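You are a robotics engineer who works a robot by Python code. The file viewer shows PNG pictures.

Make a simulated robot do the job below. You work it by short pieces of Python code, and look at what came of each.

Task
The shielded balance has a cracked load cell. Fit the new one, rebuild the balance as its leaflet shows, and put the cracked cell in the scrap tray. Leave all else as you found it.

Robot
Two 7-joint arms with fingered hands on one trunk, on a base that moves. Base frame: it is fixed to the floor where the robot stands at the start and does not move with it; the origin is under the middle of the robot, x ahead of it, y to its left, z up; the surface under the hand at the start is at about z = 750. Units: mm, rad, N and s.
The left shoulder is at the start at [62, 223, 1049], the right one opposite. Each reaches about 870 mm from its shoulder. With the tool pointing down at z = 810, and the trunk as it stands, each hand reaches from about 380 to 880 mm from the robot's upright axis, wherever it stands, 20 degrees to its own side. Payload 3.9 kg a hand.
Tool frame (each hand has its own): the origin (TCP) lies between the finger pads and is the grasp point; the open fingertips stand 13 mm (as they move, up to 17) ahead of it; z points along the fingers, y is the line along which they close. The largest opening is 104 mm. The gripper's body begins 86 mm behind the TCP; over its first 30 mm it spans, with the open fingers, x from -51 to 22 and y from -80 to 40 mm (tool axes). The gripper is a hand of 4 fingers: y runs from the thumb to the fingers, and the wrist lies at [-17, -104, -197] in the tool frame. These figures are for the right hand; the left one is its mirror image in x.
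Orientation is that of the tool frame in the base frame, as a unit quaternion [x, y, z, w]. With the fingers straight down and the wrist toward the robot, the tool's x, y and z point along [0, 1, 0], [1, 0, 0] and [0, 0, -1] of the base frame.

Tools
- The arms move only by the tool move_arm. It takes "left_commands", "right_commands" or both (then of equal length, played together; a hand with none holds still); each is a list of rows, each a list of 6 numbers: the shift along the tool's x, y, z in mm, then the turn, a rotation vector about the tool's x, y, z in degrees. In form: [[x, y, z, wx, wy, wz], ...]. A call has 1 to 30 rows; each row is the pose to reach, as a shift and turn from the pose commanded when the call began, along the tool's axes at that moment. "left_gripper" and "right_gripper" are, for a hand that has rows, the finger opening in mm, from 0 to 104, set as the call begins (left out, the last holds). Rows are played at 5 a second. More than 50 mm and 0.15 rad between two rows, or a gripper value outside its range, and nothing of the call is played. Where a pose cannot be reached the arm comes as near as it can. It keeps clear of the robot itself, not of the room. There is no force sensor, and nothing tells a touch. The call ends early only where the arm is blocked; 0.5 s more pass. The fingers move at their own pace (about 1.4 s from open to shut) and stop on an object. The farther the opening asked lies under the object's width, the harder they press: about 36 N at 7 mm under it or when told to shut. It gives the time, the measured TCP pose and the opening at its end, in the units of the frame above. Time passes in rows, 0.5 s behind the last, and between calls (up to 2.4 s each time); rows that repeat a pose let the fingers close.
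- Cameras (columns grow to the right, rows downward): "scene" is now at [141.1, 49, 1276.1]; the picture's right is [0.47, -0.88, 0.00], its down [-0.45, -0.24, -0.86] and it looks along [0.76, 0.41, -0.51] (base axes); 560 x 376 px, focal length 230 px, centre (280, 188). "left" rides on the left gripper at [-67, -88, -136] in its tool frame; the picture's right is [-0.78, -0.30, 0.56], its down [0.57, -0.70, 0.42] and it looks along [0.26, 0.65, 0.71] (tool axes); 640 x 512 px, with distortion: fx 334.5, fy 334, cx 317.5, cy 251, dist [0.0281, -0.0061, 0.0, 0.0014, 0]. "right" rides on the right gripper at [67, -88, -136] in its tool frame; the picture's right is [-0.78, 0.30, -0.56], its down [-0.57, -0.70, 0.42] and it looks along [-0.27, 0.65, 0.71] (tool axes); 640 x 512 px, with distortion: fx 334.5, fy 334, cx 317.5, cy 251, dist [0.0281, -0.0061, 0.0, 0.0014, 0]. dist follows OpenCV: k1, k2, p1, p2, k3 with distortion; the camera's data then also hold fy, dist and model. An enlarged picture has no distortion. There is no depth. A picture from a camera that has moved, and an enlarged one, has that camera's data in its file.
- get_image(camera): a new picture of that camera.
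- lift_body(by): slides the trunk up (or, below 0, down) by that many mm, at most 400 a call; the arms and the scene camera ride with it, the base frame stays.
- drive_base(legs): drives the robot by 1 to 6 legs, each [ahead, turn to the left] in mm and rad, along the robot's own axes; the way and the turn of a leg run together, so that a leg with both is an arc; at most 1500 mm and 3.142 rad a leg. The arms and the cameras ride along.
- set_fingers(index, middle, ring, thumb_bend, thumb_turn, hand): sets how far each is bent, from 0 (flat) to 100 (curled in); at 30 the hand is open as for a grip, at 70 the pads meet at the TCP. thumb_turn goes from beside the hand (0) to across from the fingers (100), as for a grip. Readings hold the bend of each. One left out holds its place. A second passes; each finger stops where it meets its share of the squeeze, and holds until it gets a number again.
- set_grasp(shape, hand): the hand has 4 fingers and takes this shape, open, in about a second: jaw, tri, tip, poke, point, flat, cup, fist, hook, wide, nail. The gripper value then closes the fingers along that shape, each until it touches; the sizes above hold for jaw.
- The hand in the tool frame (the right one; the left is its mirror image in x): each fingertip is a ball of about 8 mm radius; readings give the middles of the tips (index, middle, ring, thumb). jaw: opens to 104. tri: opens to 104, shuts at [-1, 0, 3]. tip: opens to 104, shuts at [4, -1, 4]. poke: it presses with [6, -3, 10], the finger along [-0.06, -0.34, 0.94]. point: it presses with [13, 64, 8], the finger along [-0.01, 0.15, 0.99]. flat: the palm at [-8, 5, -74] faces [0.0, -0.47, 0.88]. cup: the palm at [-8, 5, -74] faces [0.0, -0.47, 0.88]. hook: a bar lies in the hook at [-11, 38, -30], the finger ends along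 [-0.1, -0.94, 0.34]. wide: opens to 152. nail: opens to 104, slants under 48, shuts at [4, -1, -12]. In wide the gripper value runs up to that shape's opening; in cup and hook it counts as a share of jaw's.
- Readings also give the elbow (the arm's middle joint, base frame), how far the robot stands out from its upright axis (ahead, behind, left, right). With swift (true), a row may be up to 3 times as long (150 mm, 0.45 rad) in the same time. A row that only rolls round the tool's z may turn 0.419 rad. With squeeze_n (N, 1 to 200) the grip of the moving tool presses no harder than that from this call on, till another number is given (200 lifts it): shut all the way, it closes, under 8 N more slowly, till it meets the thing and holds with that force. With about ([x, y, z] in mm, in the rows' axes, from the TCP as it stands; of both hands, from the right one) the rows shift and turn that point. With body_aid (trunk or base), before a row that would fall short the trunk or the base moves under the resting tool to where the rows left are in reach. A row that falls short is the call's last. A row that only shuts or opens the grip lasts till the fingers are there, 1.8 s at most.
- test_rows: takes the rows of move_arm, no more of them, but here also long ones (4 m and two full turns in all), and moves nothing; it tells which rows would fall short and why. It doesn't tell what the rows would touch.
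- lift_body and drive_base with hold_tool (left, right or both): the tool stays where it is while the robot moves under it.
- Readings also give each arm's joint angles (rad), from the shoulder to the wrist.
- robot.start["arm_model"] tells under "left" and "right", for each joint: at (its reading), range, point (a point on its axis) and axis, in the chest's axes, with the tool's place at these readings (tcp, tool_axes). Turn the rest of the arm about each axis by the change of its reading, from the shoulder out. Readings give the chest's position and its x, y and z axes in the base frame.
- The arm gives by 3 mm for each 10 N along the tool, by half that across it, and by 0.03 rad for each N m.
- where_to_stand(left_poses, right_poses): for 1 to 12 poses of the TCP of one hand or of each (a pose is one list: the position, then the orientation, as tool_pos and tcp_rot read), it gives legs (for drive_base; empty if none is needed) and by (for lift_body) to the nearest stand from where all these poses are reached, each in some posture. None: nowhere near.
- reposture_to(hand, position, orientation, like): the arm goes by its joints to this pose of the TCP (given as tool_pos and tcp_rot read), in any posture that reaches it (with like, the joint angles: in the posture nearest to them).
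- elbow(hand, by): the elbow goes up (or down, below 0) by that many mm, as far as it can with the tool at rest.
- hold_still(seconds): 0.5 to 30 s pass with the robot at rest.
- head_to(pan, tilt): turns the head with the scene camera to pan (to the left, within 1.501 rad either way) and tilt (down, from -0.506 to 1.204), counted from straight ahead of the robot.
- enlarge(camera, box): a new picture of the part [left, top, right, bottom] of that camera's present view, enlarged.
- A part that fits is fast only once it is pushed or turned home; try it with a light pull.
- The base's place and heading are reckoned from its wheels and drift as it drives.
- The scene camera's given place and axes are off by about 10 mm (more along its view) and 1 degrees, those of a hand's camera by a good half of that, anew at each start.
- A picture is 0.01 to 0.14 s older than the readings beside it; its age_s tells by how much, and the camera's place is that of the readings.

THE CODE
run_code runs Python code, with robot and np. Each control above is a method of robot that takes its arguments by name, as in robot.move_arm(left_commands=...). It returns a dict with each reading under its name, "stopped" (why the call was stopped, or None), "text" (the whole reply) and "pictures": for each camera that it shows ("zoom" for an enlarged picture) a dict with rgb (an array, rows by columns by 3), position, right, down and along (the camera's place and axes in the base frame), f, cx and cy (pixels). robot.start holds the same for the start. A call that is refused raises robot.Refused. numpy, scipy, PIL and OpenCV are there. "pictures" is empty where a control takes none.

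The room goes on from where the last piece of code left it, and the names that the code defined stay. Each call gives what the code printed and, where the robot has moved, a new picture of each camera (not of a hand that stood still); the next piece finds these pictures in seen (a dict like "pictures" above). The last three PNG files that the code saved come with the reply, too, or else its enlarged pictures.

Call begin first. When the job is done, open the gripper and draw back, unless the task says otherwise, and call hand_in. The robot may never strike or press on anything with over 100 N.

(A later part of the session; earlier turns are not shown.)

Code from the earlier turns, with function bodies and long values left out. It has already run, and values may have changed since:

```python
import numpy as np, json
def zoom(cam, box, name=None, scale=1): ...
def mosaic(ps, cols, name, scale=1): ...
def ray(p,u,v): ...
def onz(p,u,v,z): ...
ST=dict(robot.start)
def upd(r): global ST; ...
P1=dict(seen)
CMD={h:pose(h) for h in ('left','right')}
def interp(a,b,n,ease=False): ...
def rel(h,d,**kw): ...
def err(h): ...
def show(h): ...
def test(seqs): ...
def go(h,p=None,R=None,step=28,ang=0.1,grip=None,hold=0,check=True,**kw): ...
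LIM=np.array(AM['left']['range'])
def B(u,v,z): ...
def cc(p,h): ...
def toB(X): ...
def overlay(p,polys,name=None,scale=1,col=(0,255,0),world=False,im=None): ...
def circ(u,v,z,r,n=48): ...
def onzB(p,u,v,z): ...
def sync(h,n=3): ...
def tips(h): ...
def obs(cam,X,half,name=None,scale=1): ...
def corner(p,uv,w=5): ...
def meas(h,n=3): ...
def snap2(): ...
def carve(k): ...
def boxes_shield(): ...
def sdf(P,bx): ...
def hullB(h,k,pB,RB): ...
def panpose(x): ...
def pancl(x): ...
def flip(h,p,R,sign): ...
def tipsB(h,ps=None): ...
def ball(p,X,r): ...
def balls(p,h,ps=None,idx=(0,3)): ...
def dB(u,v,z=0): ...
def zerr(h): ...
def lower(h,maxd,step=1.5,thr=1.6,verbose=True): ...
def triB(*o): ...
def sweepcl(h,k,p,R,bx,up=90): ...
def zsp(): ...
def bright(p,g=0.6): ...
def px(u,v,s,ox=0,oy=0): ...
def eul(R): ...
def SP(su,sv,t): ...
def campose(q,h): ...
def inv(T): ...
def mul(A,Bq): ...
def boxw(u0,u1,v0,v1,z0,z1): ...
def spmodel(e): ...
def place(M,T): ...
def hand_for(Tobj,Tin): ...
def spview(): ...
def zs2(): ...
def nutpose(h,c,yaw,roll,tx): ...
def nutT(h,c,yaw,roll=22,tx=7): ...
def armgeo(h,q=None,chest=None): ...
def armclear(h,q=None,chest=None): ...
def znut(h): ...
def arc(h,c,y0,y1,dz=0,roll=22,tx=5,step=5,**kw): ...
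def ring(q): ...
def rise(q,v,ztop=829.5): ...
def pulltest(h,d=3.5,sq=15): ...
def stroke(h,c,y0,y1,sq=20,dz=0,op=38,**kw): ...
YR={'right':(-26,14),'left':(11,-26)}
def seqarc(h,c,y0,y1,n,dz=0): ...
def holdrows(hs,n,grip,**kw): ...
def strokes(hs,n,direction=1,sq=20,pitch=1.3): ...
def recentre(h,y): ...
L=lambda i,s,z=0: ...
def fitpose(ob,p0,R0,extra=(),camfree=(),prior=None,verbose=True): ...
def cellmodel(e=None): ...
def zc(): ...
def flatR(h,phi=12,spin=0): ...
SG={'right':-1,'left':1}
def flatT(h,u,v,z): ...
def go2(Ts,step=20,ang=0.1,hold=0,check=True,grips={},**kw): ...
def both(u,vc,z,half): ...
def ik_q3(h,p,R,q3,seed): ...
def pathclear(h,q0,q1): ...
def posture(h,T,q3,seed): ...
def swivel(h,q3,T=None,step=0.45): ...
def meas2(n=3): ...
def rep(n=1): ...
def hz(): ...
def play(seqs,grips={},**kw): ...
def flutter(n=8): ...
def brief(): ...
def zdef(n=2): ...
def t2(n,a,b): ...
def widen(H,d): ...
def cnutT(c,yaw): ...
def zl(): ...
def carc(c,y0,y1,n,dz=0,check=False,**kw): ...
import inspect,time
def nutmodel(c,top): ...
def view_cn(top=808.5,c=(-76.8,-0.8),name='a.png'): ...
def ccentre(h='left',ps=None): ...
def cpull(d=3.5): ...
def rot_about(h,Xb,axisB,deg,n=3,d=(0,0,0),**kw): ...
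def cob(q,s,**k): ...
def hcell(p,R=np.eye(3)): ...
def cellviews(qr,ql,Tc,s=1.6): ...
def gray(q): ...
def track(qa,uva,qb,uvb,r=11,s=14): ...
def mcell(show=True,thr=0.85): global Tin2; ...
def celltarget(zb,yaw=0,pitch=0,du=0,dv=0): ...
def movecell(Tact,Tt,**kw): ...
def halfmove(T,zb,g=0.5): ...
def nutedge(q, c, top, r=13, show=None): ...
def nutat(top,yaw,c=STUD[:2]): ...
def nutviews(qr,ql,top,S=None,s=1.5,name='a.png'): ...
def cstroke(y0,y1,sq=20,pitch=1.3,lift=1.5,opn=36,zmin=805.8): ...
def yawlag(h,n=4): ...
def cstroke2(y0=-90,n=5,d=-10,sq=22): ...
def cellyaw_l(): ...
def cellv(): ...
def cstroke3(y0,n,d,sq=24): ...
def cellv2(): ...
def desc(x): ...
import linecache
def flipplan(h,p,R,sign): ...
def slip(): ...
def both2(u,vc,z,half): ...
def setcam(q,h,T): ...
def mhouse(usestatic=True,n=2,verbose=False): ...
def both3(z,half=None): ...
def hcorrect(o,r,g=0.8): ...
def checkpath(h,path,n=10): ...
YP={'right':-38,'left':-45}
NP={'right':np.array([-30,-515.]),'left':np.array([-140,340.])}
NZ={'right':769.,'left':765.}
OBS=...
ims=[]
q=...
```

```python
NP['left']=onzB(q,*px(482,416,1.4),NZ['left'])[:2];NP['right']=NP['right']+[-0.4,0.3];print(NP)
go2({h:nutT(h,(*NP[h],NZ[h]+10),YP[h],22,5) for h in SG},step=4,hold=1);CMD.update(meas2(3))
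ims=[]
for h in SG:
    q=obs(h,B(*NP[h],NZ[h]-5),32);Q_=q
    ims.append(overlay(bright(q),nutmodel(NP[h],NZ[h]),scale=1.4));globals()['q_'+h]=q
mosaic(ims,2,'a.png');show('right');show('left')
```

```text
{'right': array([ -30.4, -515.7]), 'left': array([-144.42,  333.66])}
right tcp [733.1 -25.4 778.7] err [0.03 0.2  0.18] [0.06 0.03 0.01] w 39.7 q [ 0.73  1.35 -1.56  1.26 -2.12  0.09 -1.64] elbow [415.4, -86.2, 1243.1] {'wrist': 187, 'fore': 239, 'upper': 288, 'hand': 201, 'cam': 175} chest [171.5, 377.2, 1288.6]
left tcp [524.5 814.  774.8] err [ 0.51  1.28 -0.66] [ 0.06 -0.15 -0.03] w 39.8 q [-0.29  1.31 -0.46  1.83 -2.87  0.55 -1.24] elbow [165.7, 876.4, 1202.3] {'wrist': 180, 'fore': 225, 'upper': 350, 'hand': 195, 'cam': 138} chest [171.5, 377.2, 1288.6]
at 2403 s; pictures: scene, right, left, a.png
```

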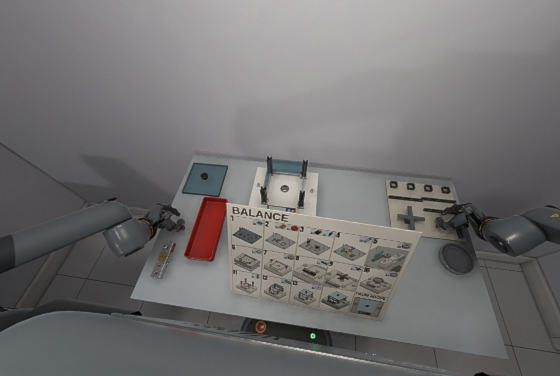

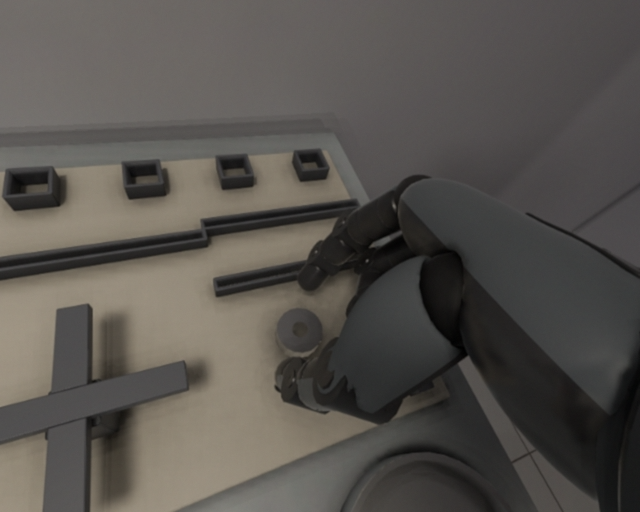

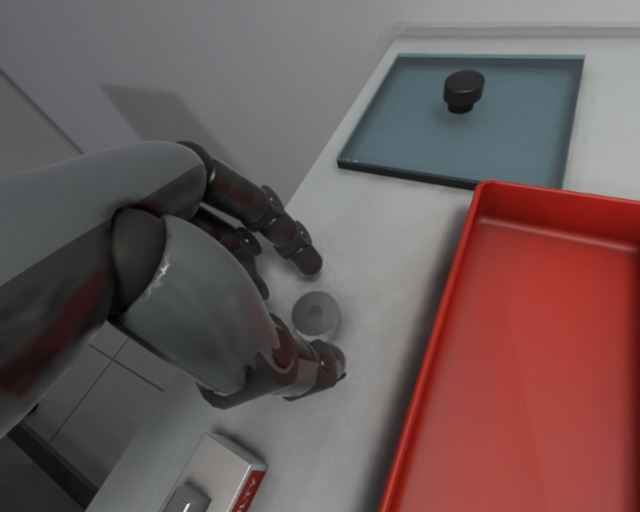

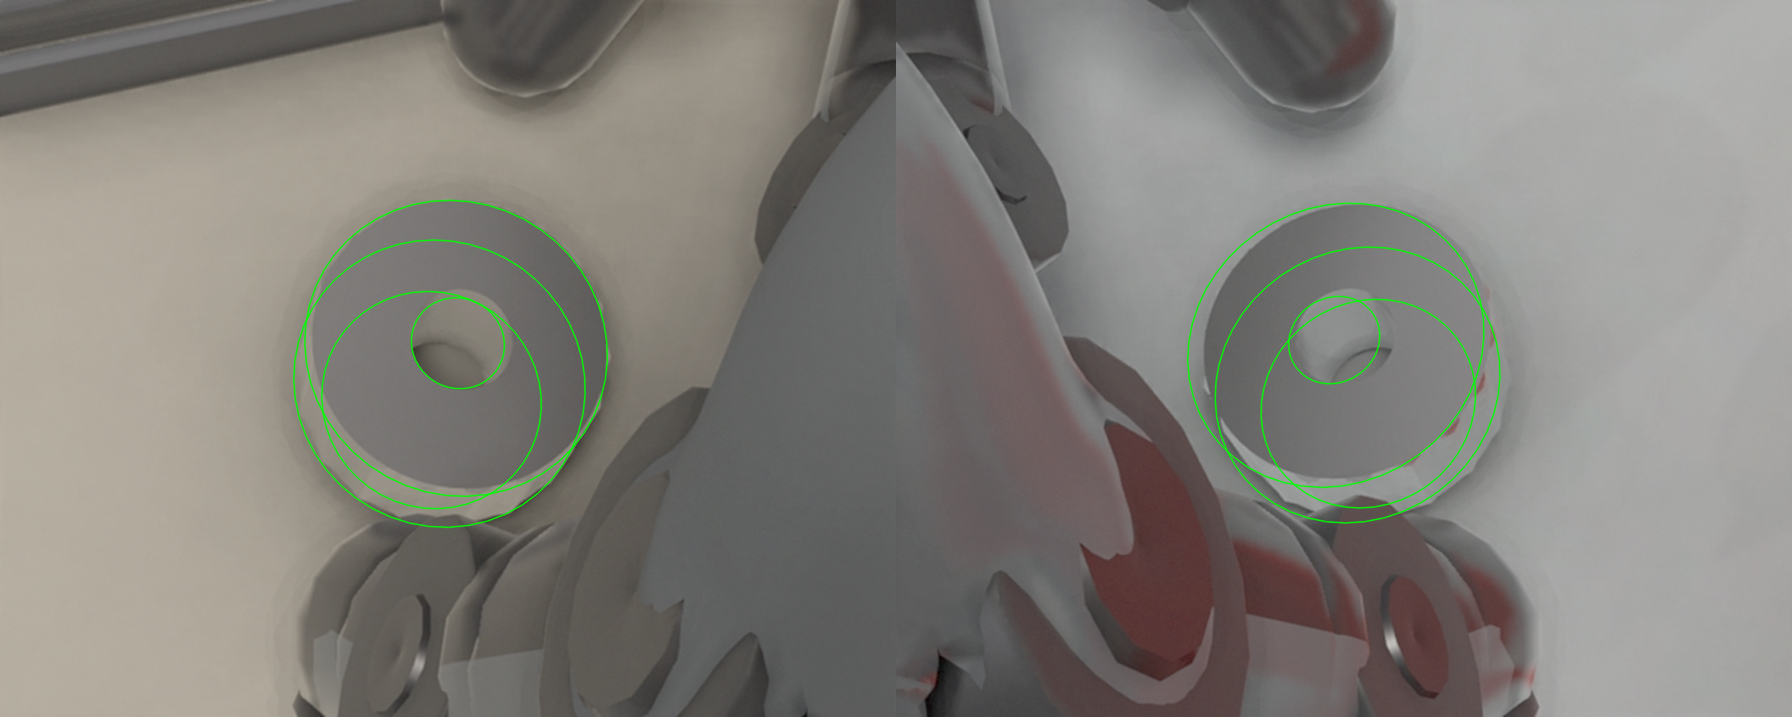

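```python
NP['right']=onzB(q_right,*px(462,338,1.4),NZ['right'])[:2];NP['left']=onzB(q_left,*px(1342-896,335,1.4),NZ['left'])[:2];print(NP)
GZ={h:NZ[h]-2.2 for h in SG}
go2({h:nutT(h,(*NP[h],GZ[h]+2),YP[h],22,5) for h in SG},step=3,hold=1,grips={h:37 for h in SG},squeeze_n=8);CMD.update(meas2(3))
go2({h:nutT(h,(*NP[h],GZ[h]),YP[h],22,5) for h in SG},step=1,hold=1,check=False)
for h in SG: print(h,tipsB(h)[[0,3]].round(1),zerr(h))
holdrows(list(SG),6,5,squeeze_n=8);holdrows(list(SG),3,4,squeeze_n=16)
A={h:znut(h) for h in SG}
for h in SG: print(h,ST[h+'_width'],tipsB(h)[[0,3]].round(1),zerr(h))
go2({h:(CMD[h][0]+[0,0,15],CMD[h][1]) for h in SG},step=3,hold=1,check=False)
A2={h:znut(h) for h in SG}
mosaic([bright(x) for x in (A['right'],A['left'],A2['right'],A2['left'])],2,'a.png')
```

```text
{'right': array([ -30.15, -516.18]), 'left': array([-143.82,  333.14])}
right [[  -5.9 -526.9  765.2]
 [ -53.4 -501.9  768. ]] (array([-1.25,  1.86,  0.23]), array([-0.21, -0.01,  1.7 ]))
left [[-121.6  349.2  761. ]
 [-165.5  318.3  764.6]] (array([-1.38,  0.66,  0.58]), array([-0.8 ,  0.03,  0.34]))
right 19.1 [[ -14.5 -521.5  765.7]
 [ -46.  -508.3  766.8]] (array([-1.  ,  2.21,  0.18]), array([1.14, 1.61, 2.37]))
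left 19.0 [[-129.3  343.1  762. ]
 [-160.4  326.2  762.8]] (array([-1.23,  0.81,  0.43]), array([-0.91, -0.06,  0.49]))
at 2411 s; pictures: scene, right, left, a.png
```

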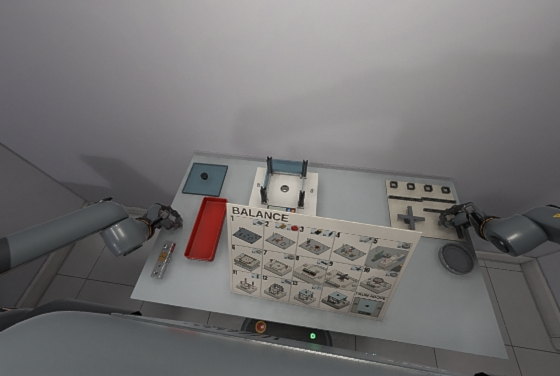

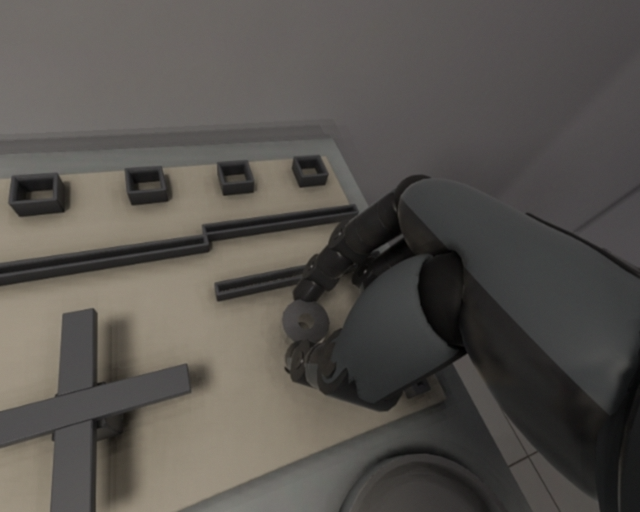

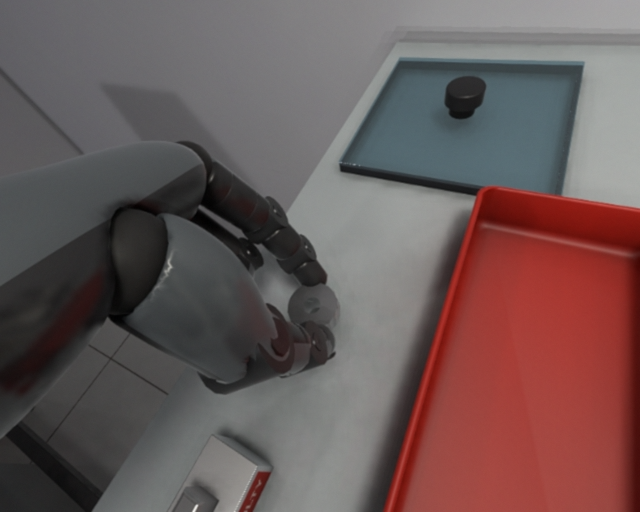

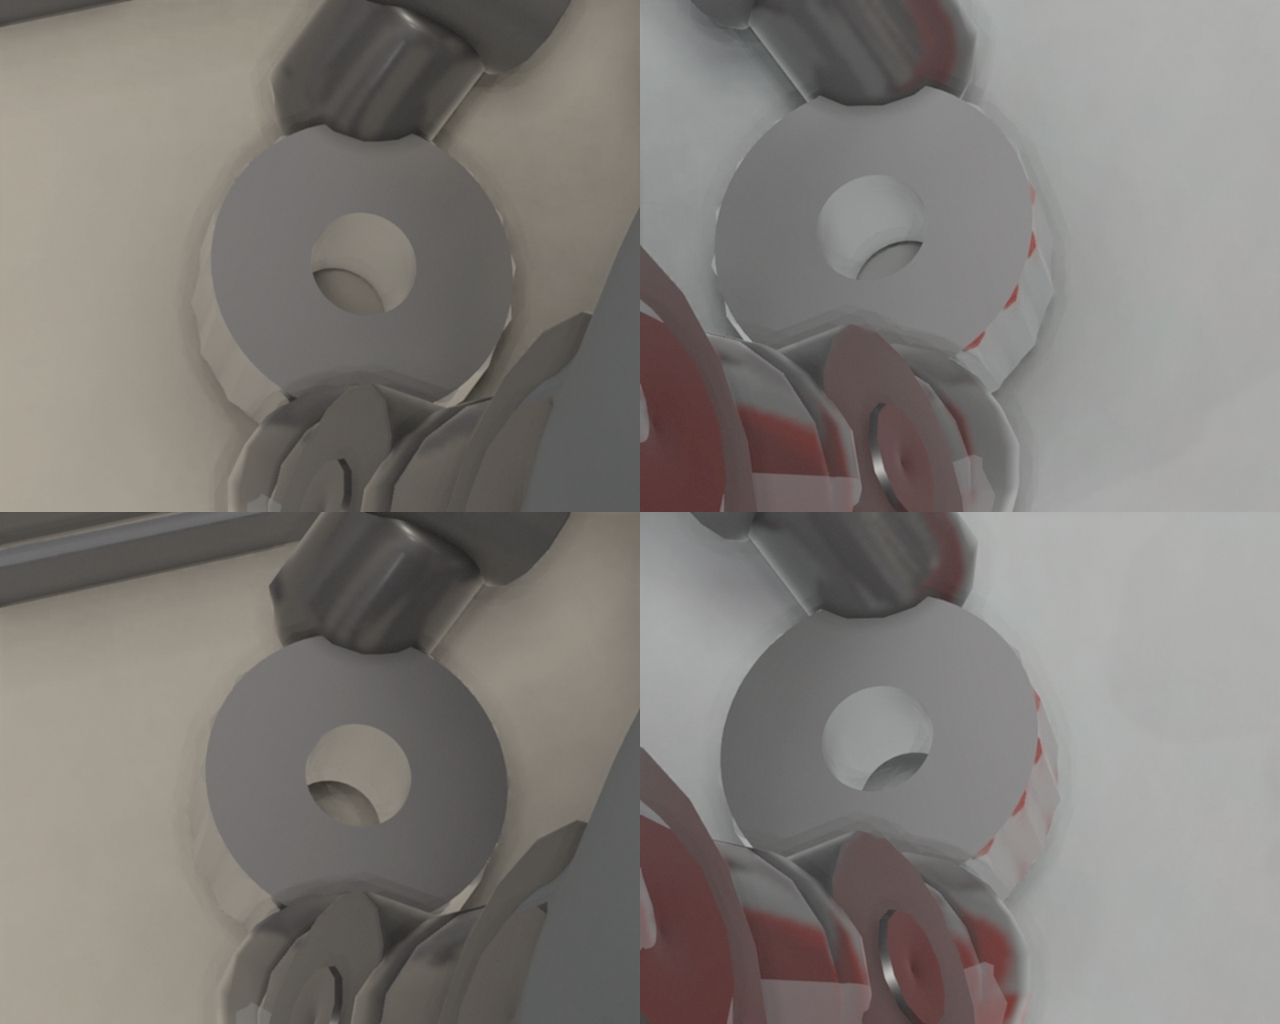

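```python
NI={}
for h,uv,uv2 in (('right',(363,264),(358,263)),('left',(232,228),(237,226))):
    Th=campose(A[h],h);X=onz(A[h],*uv,NZ[h]);n0=Th[1].T@(X-Th[0]);d=np.linalg.norm(X-A[h]['position'])
    q=A2[h];ray=onz(q,*uv2,700)-q['position'];X2=q['position']+ray/np.linalg.norm(ray)*d;Th=campose(q,h);NI[h]=Th[1].T@(X2-Th[0]);print(h,n0,NI[h])
def nutH(h,c,top,yaw):
    R=nutT(h,(0,0,0),yaw,22,5)[1];return B(c[0],c[1],top)-R@NI[h],R
SC={'right':np.array([0,-90.6]),'left':np.array([-0.5,90.3])}
go2({h:(CMD[h][0]+[0,0,110],CMD[h][1]) for h in SG},step=15)
P1={'right':nutT('right',(-10,-330,960),-25,22,5),'left':nutT('left',(-40,300,930),-30,22,5)}
P2={'right':nutT('right',(0,-150,930),-10,22,5),'left':nutT('left',(0,150,930),-10,22,5)}
P3={'right':nutT('right',(0,-104,885),-5,22,5),'left':nutT('left',(0,104,885),-10,22,5)}
for h in SG: checkpath(h,[P1[h],P2[h],P3[h],nutH(h,SC[h],845,-5)])
go2(P1,step=18);show('right');show('left')
go2(P2,step=18);show('right');show('left')
```

```text
right [3.56 0.52 0.91] [3.93 0.46 1.11]
Traceback (most recent call last):
  File "code191", line 3, in <module>
    Th=campose(A[h],h);X=onz(A[h],*uv,NZ[h]);n0=Th[1].T@(X-Th[0]);d=np.linalg.norm(X-A[h]['position'])
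                         ~~~^^^^^^^^^^^^^^^^
  File "code3", line 13, in onz
    o,d=ray(p,u,v); return o+d*(z-o[2])/d[2]
        ~~~^^^^^^^
TypeError: 'numpy.ndarray' object is not callable
at 2411 s; pictures: none, as the robot has not moved
```

```python
import ast
def restore(name):
    for k in sorted([k for k in linecache.cache if k.startswith('code')],key=lambda k:-int(k[4:])):
        src=''.join(linecache.cache[k][2])
        try: t=ast.parse(src)
        except Exception: continue
        for n in t.body[::-1]:
            if isinstance(n,ast.FunctionDef) and n.name==name:
                exec(compile(ast.Module([n],[]),k,'exec'),globals());print('restored',name,k);return
restore('ray')
NI={}
for h,uv,uv2 in (('right',(363,264),(358,263)),('left',(232,228),(237,226))):
    Th=campose(A[h],h);X=onz(A[h],*uv,NZ[h]);n0=Th[1].T@(X-Th[0]);d_=np.linalg.norm(X-A[h]['position'])
    q=A2[h];o_,r_=ray(q,*uv2);X2=o_+r_/np.linalg.norm(r_)*d_;Th=campose(q,h);NI[h]=Th[1].T@(X2-Th[0]);print(h,n0,NI[h])
def nutH(h,c,top,yaw):
    R=nutT(h,(0,0,0),yaw,22,5)[1];return B(c[0],c[1],top)-R@NI[h],R
SC={'right':np.array([0,-90.6]),'left':np.array([-0.5,90.3])}
go2({h:(CMD[h][0]+[0,0,110],CMD[h][1]) for h in SG},step=15)
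P1={'right':nutT('right',(-10,-330,960),-25,22,5),'left':nutT('left',(-40,300,930),-30,22,5)}
P2={'right':nutT('right',(0,-150,930),-10,22,5),'left':nutT('left',(0,150,930),-10,22,5)}
P3={'right':nutT('right',(0,-104,885),-5,22,5),'left':nutT('left',(0,104,885),-10,22,5)}
go2(P1,step=18);show('right');show('left')
for h in SG: checkpath(h,[P2[h],P3[h],nutH(h,SC[h],845,-5)])
```

```text
restored ray code3
right [3.56 0.52 0.91] [3.93 0.46 1.11]
left [-3.43 -1.    1.  ] [-3.81 -0.99  1.17]
right tcp [734.5 161.9 960.5] err [ 0.97  0.76 -0.6 ] [ 0.18 -0.07  0.06] w 18.6 q [ 1.02  1.55 -1.42  1.89 -2.16  0.56 -1.6 ] elbow [410.8, -90.3, 1333.3] {'wrist': 120, 'fore': 189, 'upper': 326, 'hand': 114, 'cam': 137} chest [171.9, 377.5, 1299.3]
left tcp [628.7 793.4 931.1] err [-2.53 -0.34  0.  ] [-0.34 -0.26 -0.23] w 19.1 q [-0.    1.56 -0.46  1.82 -2.08  0.52 -1.91] elbow [217.6, 897.6, 1285.6] {'wrist': 207, 'fore': 276, 'upper': 352, 'hand': 204, 'cam': 159} chest [171.9, 377.5, 1299.3]
right [   0. -155.  931.] [ 1.08  1.1  -1.4   1.81 -2.32  0.73 -1.56] 90.0
right [   1. -109.  886.] [ 1.05  0.92 -1.43  1.66 -2.39  0.68 -1.58] 68.0
right [ -1. -95. 845.] [ 1.    0.81 -1.44  1.56 -2.49  0.66 -1.54] 50.0
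left [  0. 155. 931.] [ 0.35  1.21 -0.63  1.77 -2.12  0.74 -2.21] 108.0
left [  0. 109. 886.] [ 0.38  1.04 -0.69  1.72 -2.33  0.76 -2.11] 76.0
left [  0.  94. 845.] [ 0.4   0.96 -0.77  1.59 -2.29  0.65 -2.25] 65.0
at 2416 s; pictures: scene, right, left
```

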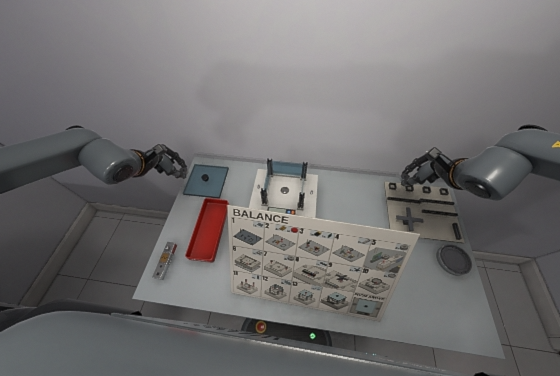

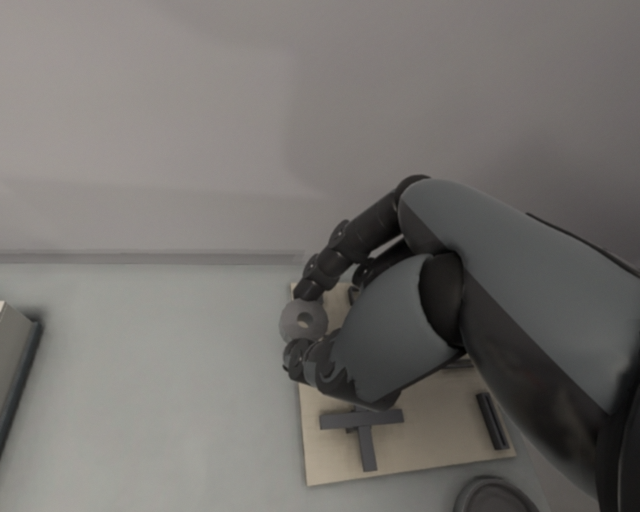

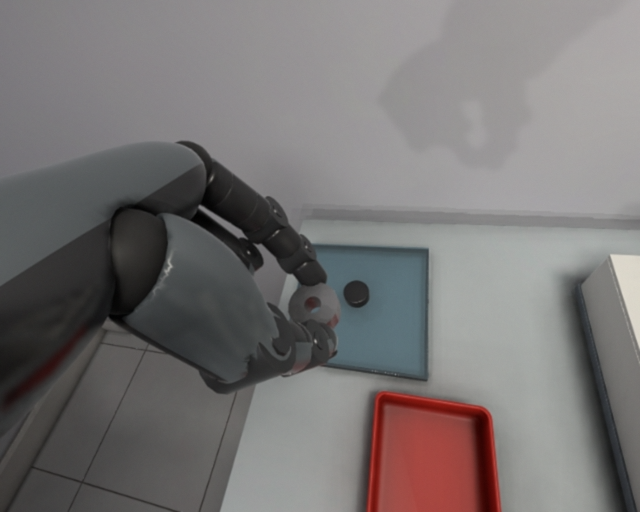

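```python
go2(P2,step=18)
upd(robot.elbow(hand='left',by=80));show('left');CMD.update(meas2(1))
for h in SG:
    checkpath(h,[P3[h],nutH(h,SC[h],845,-5),nutT(h,(*SC[h],825.3),YR[h][0],22,5),nutT(h,(*SC[h],825.3),YR[h][1],22,5)])
go2(P3,step=12);CMD.update(meas2(2))
go2({h:nutH(h,SC[h]+[0,SG[h]*0],868,-5) for h in SG},step=8,hold=1);CMD.update(meas2(2));show('right');show('left')
ims=[]
for h in SG:
    q=obs(h,B(*SC[h],840),45);globals()['q_'+h]=q
    ims.append(overlay(bright(q),[circ(*SC[h],829.5,3),circ(*SC[h],815,5)],scale=1.4))
mosaic(ims,2,'a.png')
```

```text
left tcp [687.7 651.3 932.7] err [-1.92  1.74  1.6 ] [-0.27 -0.26 -0.12] w 19.1 q [ 0.77  1.39 -1.17  1.79 -2.06  0.52 -1.98] elbow [326.4, 881.9, 1279.5] {'wrist': 130, 'fore': 199, 'upper': 336, 'hand': 126, 'cam': 107} chest [171.8, 377.2, 1302.2]
right [   1. -109.  886.] [ 1.05  0.91 -1.44  1.66 -2.4   0.68 -1.57] 68.0
right [ -1. -95. 845.] [ 1.    0.81 -1.45  1.55 -2.49  0.65 -1.53] 50.0
right [ -1. -96. 826.] [ 0.88  0.7  -1.34  1.58 -2.74  0.98 -1.15] 21.0
right [  2. -95. 826.] [ 1.21  0.75 -1.83  1.31 -1.81  0.2  -2.2 ] 25.0
left [  0. 109. 886.] [ 0.74  1.19 -1.16  1.73 -2.3   0.6  -1.82] 81.0
left [  0.  94. 845.] [ 0.74  1.09 -1.23  1.59 -2.28  0.49 -1.93] 67.0
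left [  2.  95. 826.] [ 0.8   1.05 -1.42  1.38 -1.5   0.27 -2.87] 71.0
left [ -2.  95. 826.] [ 0.61  1.   -1.09  1.69 -2.7   0.81 -1.38] 20.0
right tcp [716.  401.7 868.2] err [0.5  0.28 0.44] [-0.   -0.    0.26] w 19.4 q [ 1.03  0.85 -1.44  1.61 -2.44  0.67 -1.55] elbow [520.6, 30.5, 1219.4] {'wrist': 58, 'fore': 101, 'upper': 191, 'hand': 64, 'cam': 82} chest [171.7, 377.3, 1302.2]
left tcp [694.7 588.  866.3] err [-0.44 -1.17 -1.16] [0.06 0.03 0.08] w 17.7 q [ 0.75  1.14 -1.21  1.66 -2.24  0.52 -1.94] elbow [360.8, 852.7, 1223.4] {'wrist': 77, 'fore': 139, 'upper': 299, 'hand': 75, 'cam': 75} chest [171.7, 377.3, 1302.2]
at 2425 s; pictures: scene, right, left, a.png
```

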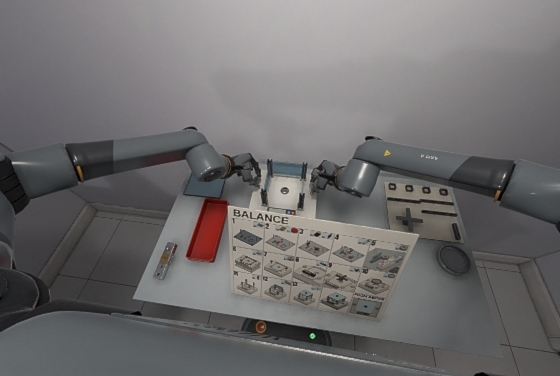

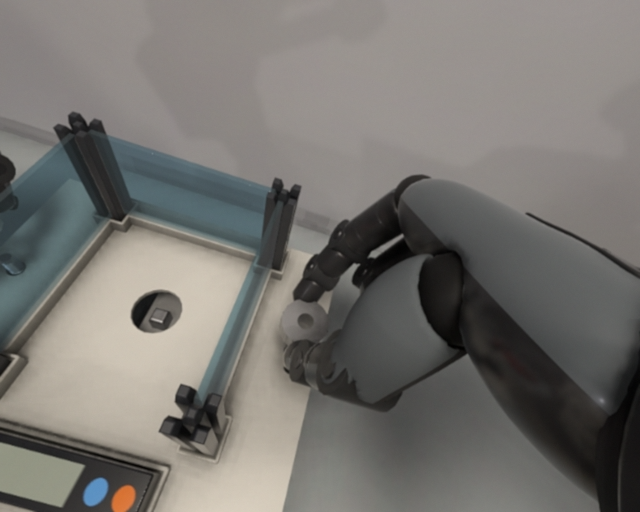

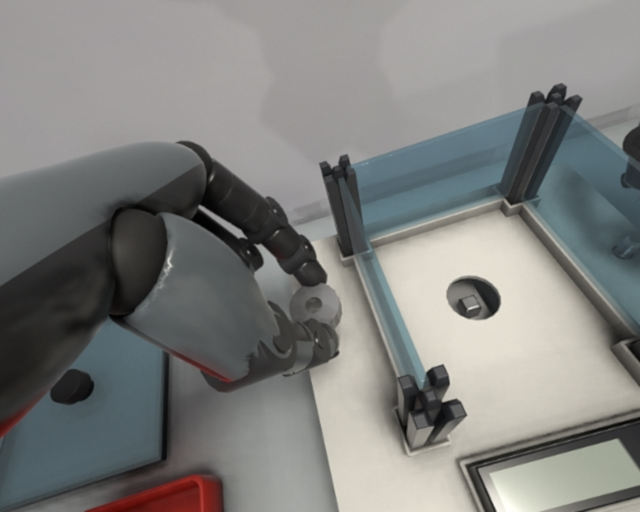

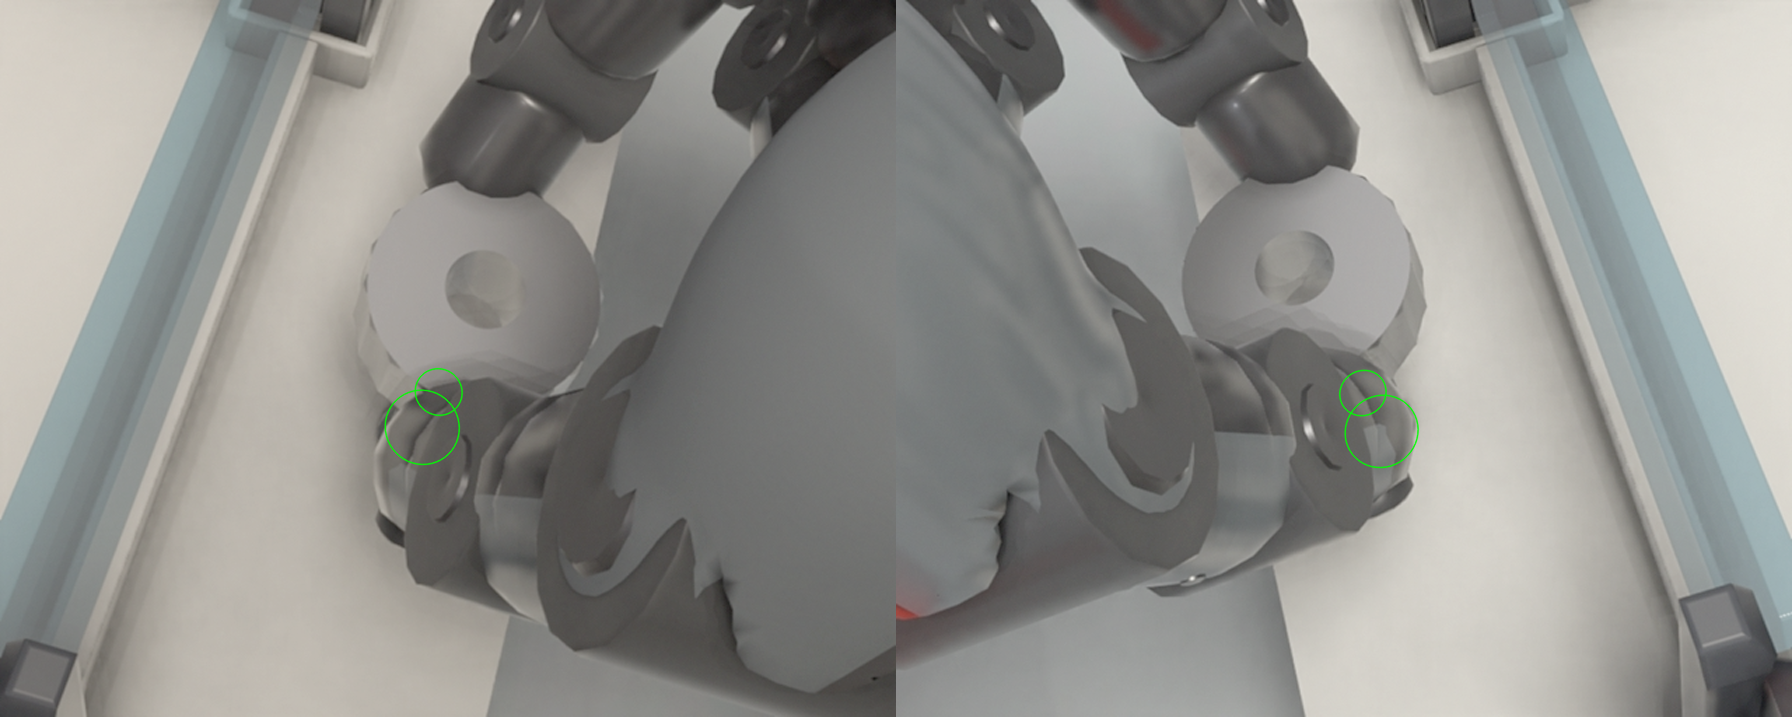

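```python
go2({h:nutH(h,SC[h]+[0,SG[h]*22],848,-5) for h in SG},step=6,hold=1);CMD.update(meas2(2))
ims=[];QS={}
for h in SG:
    m_=meas2(2)[h];q=setcam(cc(zoom(h,[235,270,365,374] if h=='right' else [260,255,390,359]),h),h,m_);QS[h]=q
    im=overlay(bright(q),[circ(*SC[h],829.5,3),circ(*SC[h],815,5)],scale=1.4)
    tp=toB(m_[0]+m_[1]@NI[h]);ims.append(overlay(q,[circ(*tp,4),circ(*tp,13)],scale=1.4,col=(255,0,0),im=im))
mosaic(ims,2,'a.png')
```

```text
at 2428 s; pictures: scene, right, left, a.png
```

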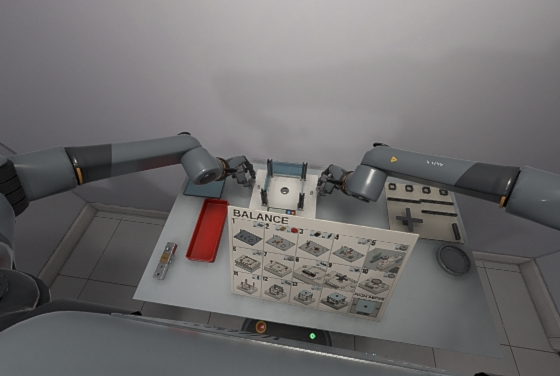

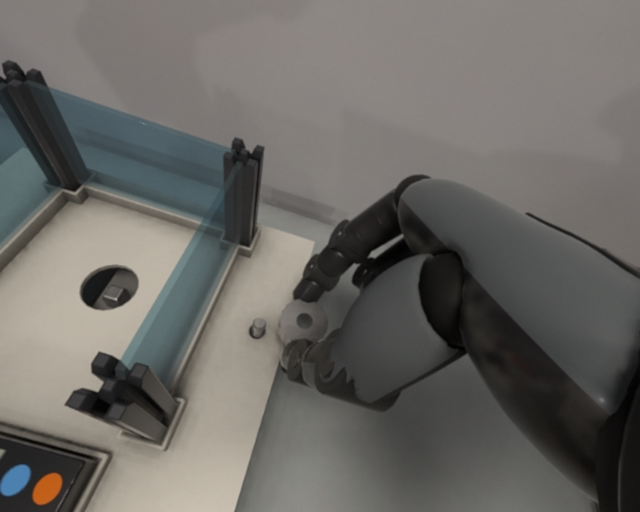

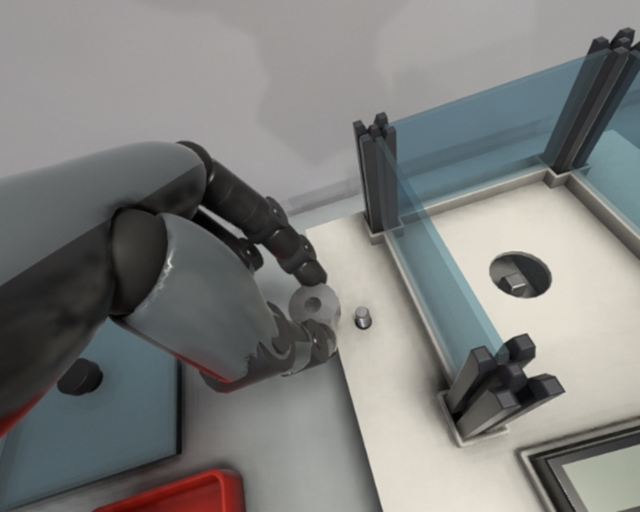

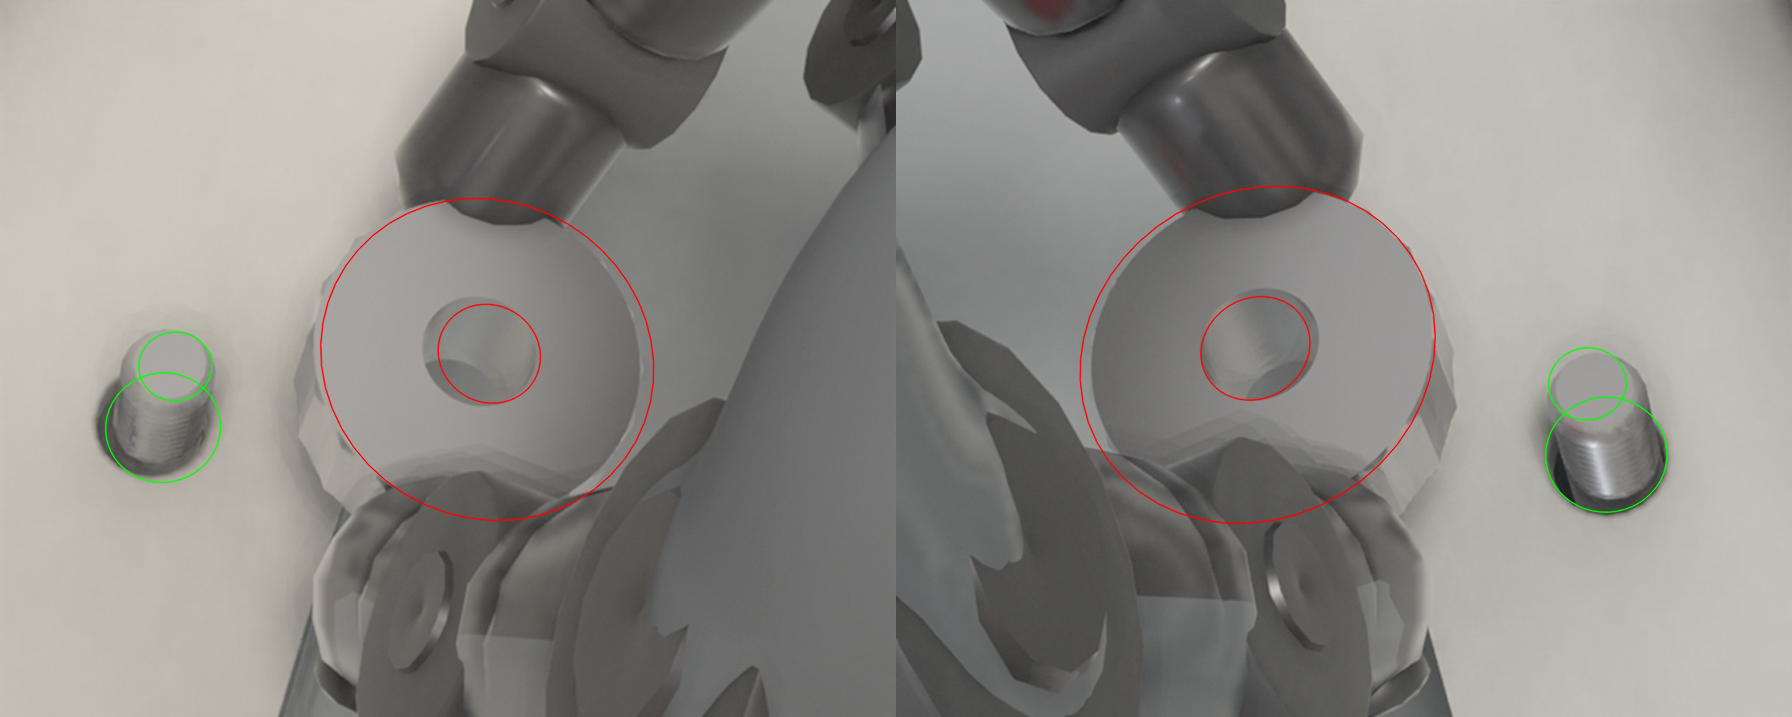

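```python
for h,us,un in (('right',(171,365),(479,351)),('left',(698,386),(365,344))):
    q=QS[h];Th=campose(q,h);SC[h]=onzB(q,*px(*us,1.4),829.5)[:2]
    d_=np.linalg.norm(Th[0]+Th[1]@NI[h]-q['position']);o_,r_=ray(q,*px(*un,1.4));NI[h]=Th[1].T@(o_+r_/np.linalg.norm(r_)*d_-Th[0]);print(h,SC[h],NI[h])
go2({h:nutH(h,SC[h],847,-5) for h in SG},step=5,hold=1);CMD.update(meas2(4))
go2({h:nutH(h,SC[h],845,-5) for h in SG},step=1,hold=1,check=False);m=meas2(3)
for h in SG: print(h,toB(m[h][0]+m[h][1]@NI[h]))
lower('right',13.5,step=1.2,thr=1.8)
a=znut('right');m_=meas('right',2);print(toB(m_[0]+m_[1]@NI['right']))
b=obs('left',B(*SC['right'],828),30)
mosaic([bright(a),bright(b)],2,'a.png',1.3)
```

```text
right [ -0.05 -90.28] [4.6  0.34 1.49]
left [-0.9  89.85] [-4.27 -0.93  1.35]
right [  1.85 -90.25 844.12]
left [ -1.7   90.46 844.32]
lower [(843.5, 1.2), (842.3, 1.3), (841.1, 0.1), (839.9, 0.5), (838.7, 0.4), (837.5, 0.9), (836.3, 1.0), (835.1, 0.1), (833.9, 0.3), (832.7, 0.0), (831.5, 1.4), (830.3, 2.0)] xy err [1.46 0.33]
[  1.48 -90.29 833.31]
at 2439 s; pictures: scene, right, left, a.png
```

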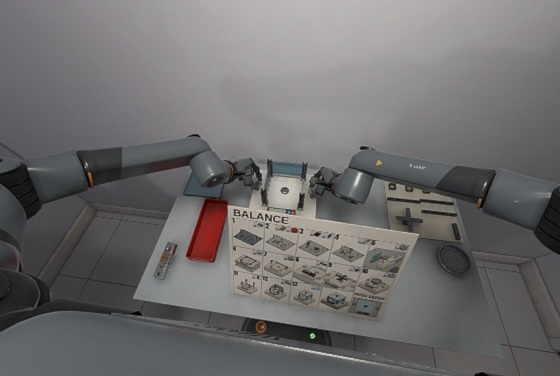

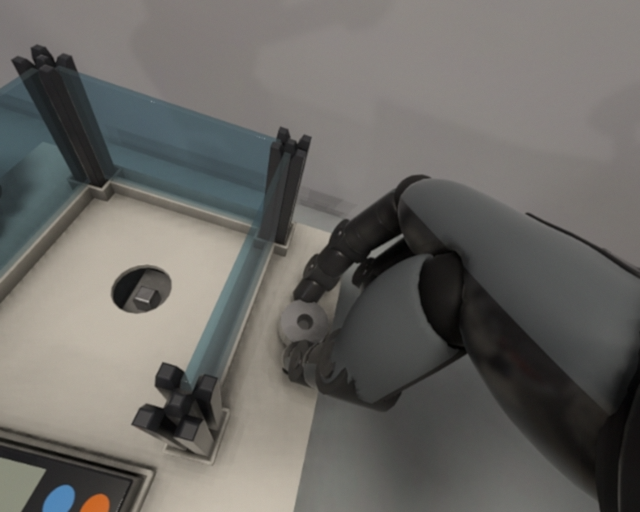

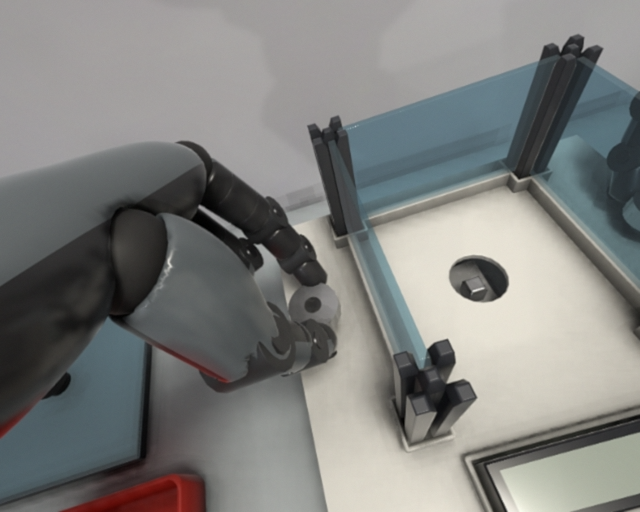

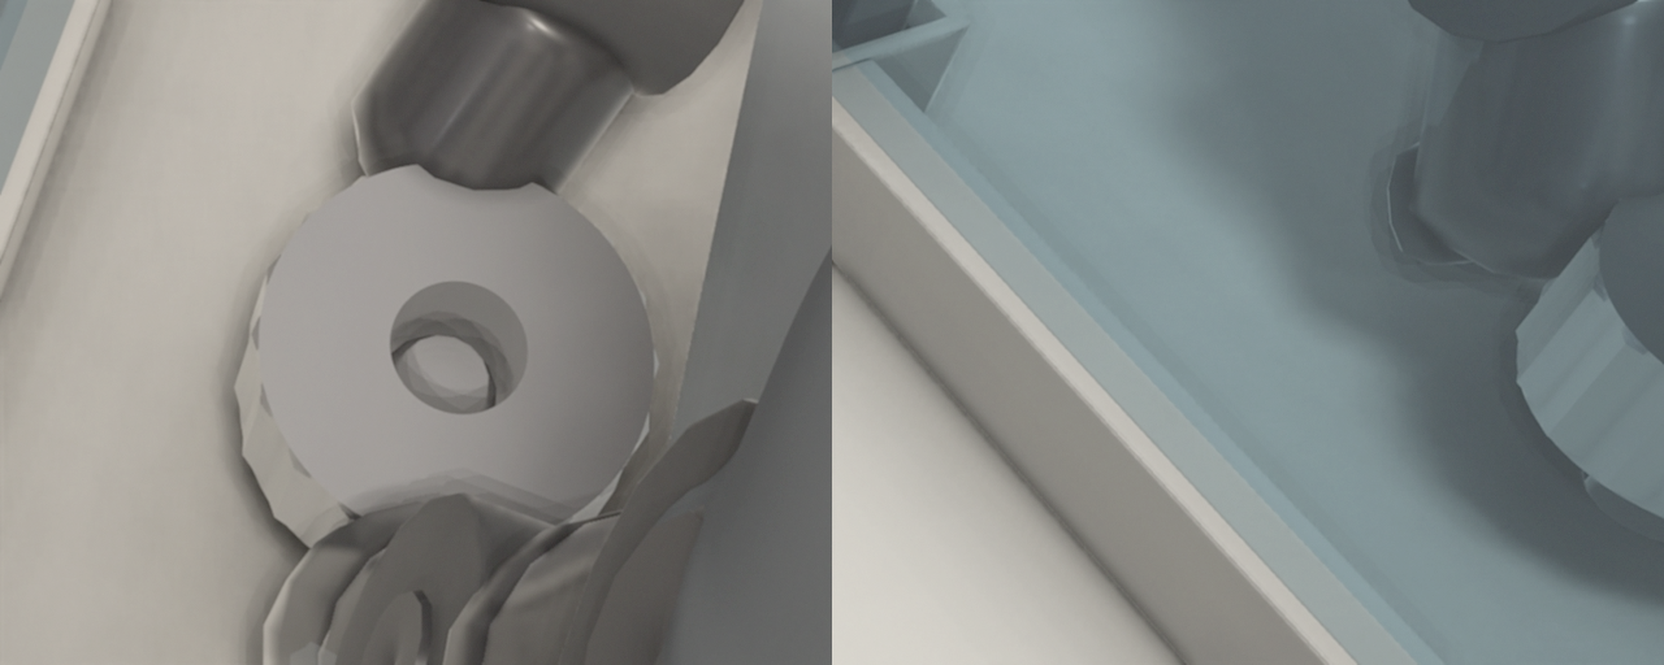

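```python
rel('right',(0,0,1.8),check=False)
sync('left',4);go('left',*nutH('left',SC['left'],845,-5),check=False,hold=1);m_=meas('left',3);print(toB(m_[0]+m_[1]@NI['left']))
lower('left',14.5,step=1.2,thr=1.8)
a=znut('left');m_=meas('left',2);print(toB(m_[0]+m_[1]@NI['left']))
mosaic([bright(znut('right')),bright(a)],2,'a.png',1.3)
```

```text
[ -1.03  89.92 846.61]
lower [(843.4, 0.0), (842.2, 0.1), (841.0, 0.5), (839.8, -0.6), (838.6, -0.7), (837.4, -0.5), (836.2, 0.7), (835.0, 0.6), (833.8, 1.0), (832.6, 0.6), (831.4, 1.0), (830.2, 2.2)] xy err [-0.27 -1.36]
[ -1.26  89.06 834.03]
at 2449 s; pictures: scene, left, a.png
```

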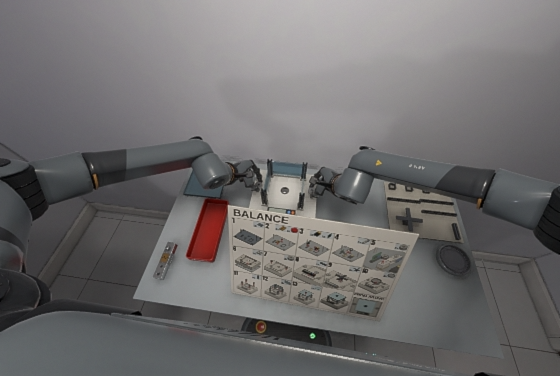

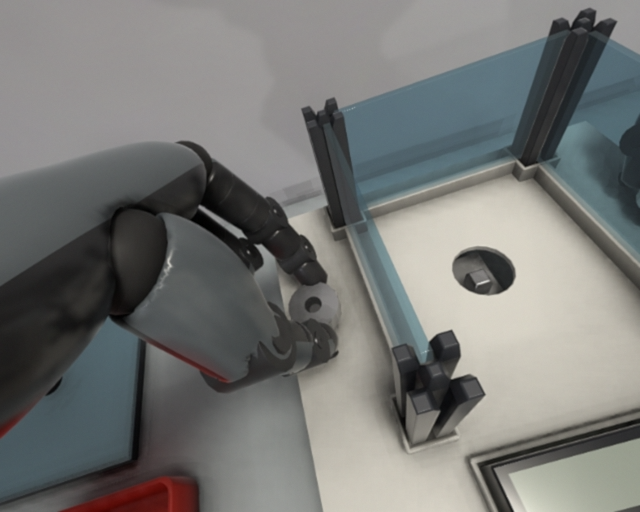

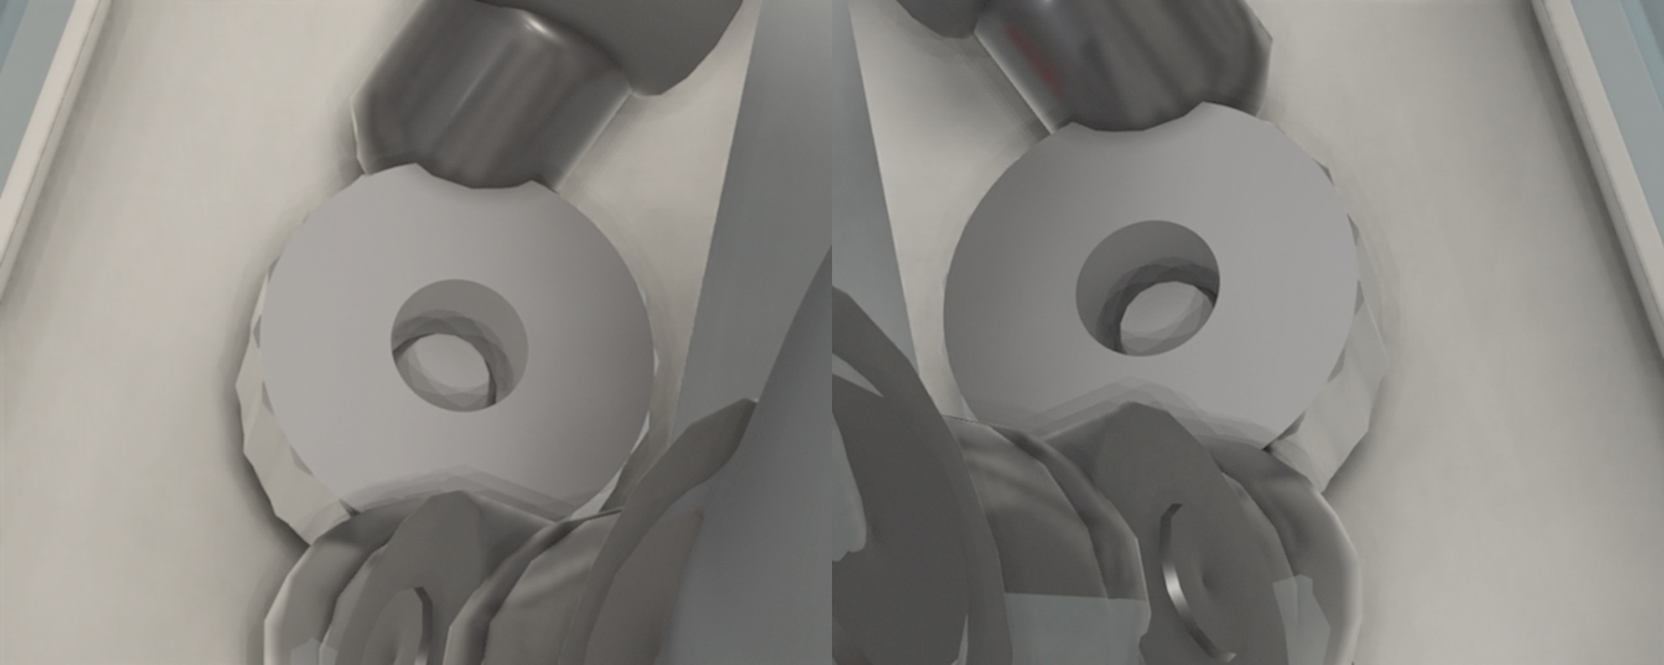

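```python
rel('left',(0,0,0.8),check=False);rel('right',(0,0,-1.0),check=False)
m=meas2(2);z0={h:(CMD[h][0]+CMD[h][1]@NI[h])[2] for h in SG}
play({h:[nutH(h,SC[h],z0[h],-5+(YR[h][0]+5)*i/6) for i in range(1,7)] for h in SG})
for h in SG: print(h,ST[h+'_width'],err(h)[0].round(1),armclear(h))
holdrows(list(SG),4,38)
CC={'right':np.array([0,-90.5,829.8]),'left':np.array([-0.7,90.1,830.1])};NS={'R':0,'L':0}
go2({h:nutT(h,CC[h],YR[h][0],22,5) for h in SG},check=False,hold=1)
play({h:seqarc(h,CC[h],YR[h][0],YR[h][1],6) for h in SG})
def recentre2():
    CMD.update(meas2(2));go2({h:nutT(h,CC[h],YR[h][1],22,5) for h in SG},check=False,hold=1)
recentre2();t0=time.time()
o=strokes(['right','left'],6,-1,18);print(NS,o,round(time.time()-t0))
recentre2();ims=[]
for h in SG:
    a,b,ze=pulltest(h,3);print(h,round(ze,1));ims+=[bright(a),bright(b)]
    rel(h,(0,0,-3),check=False);go(h,grip=38,hold=3,check=False)
mosaic(ims,4,'a.png',0.75)
```

```text
right 19.4 [ 1.2 -0.4  2.2] {'wrist': np.float64(22.0), 'fore': np.float64(48.0), 'upper': np.float64(138.0), 'hand': np.float64(31.0), 'cam': np.float64(89.0)}
left 18.5 [-0.4 -1.1  2.4] {'wrist': np.float64(96.0), 'fore': np.float64(158.0), 'upper': np.float64(283.0), 'hand': np.float64(104.0), 'cam': np.float64(73.0)}
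{'R': -6, 'L': -6} {'right': (24.2, [1.0, 1.0, -0.5]), 'left': (16.1, [0.1, 0.0, -1.1])} 99
right -2.1
left -2.0
at 2516 s; pictures: scene, right, left, a.png
```

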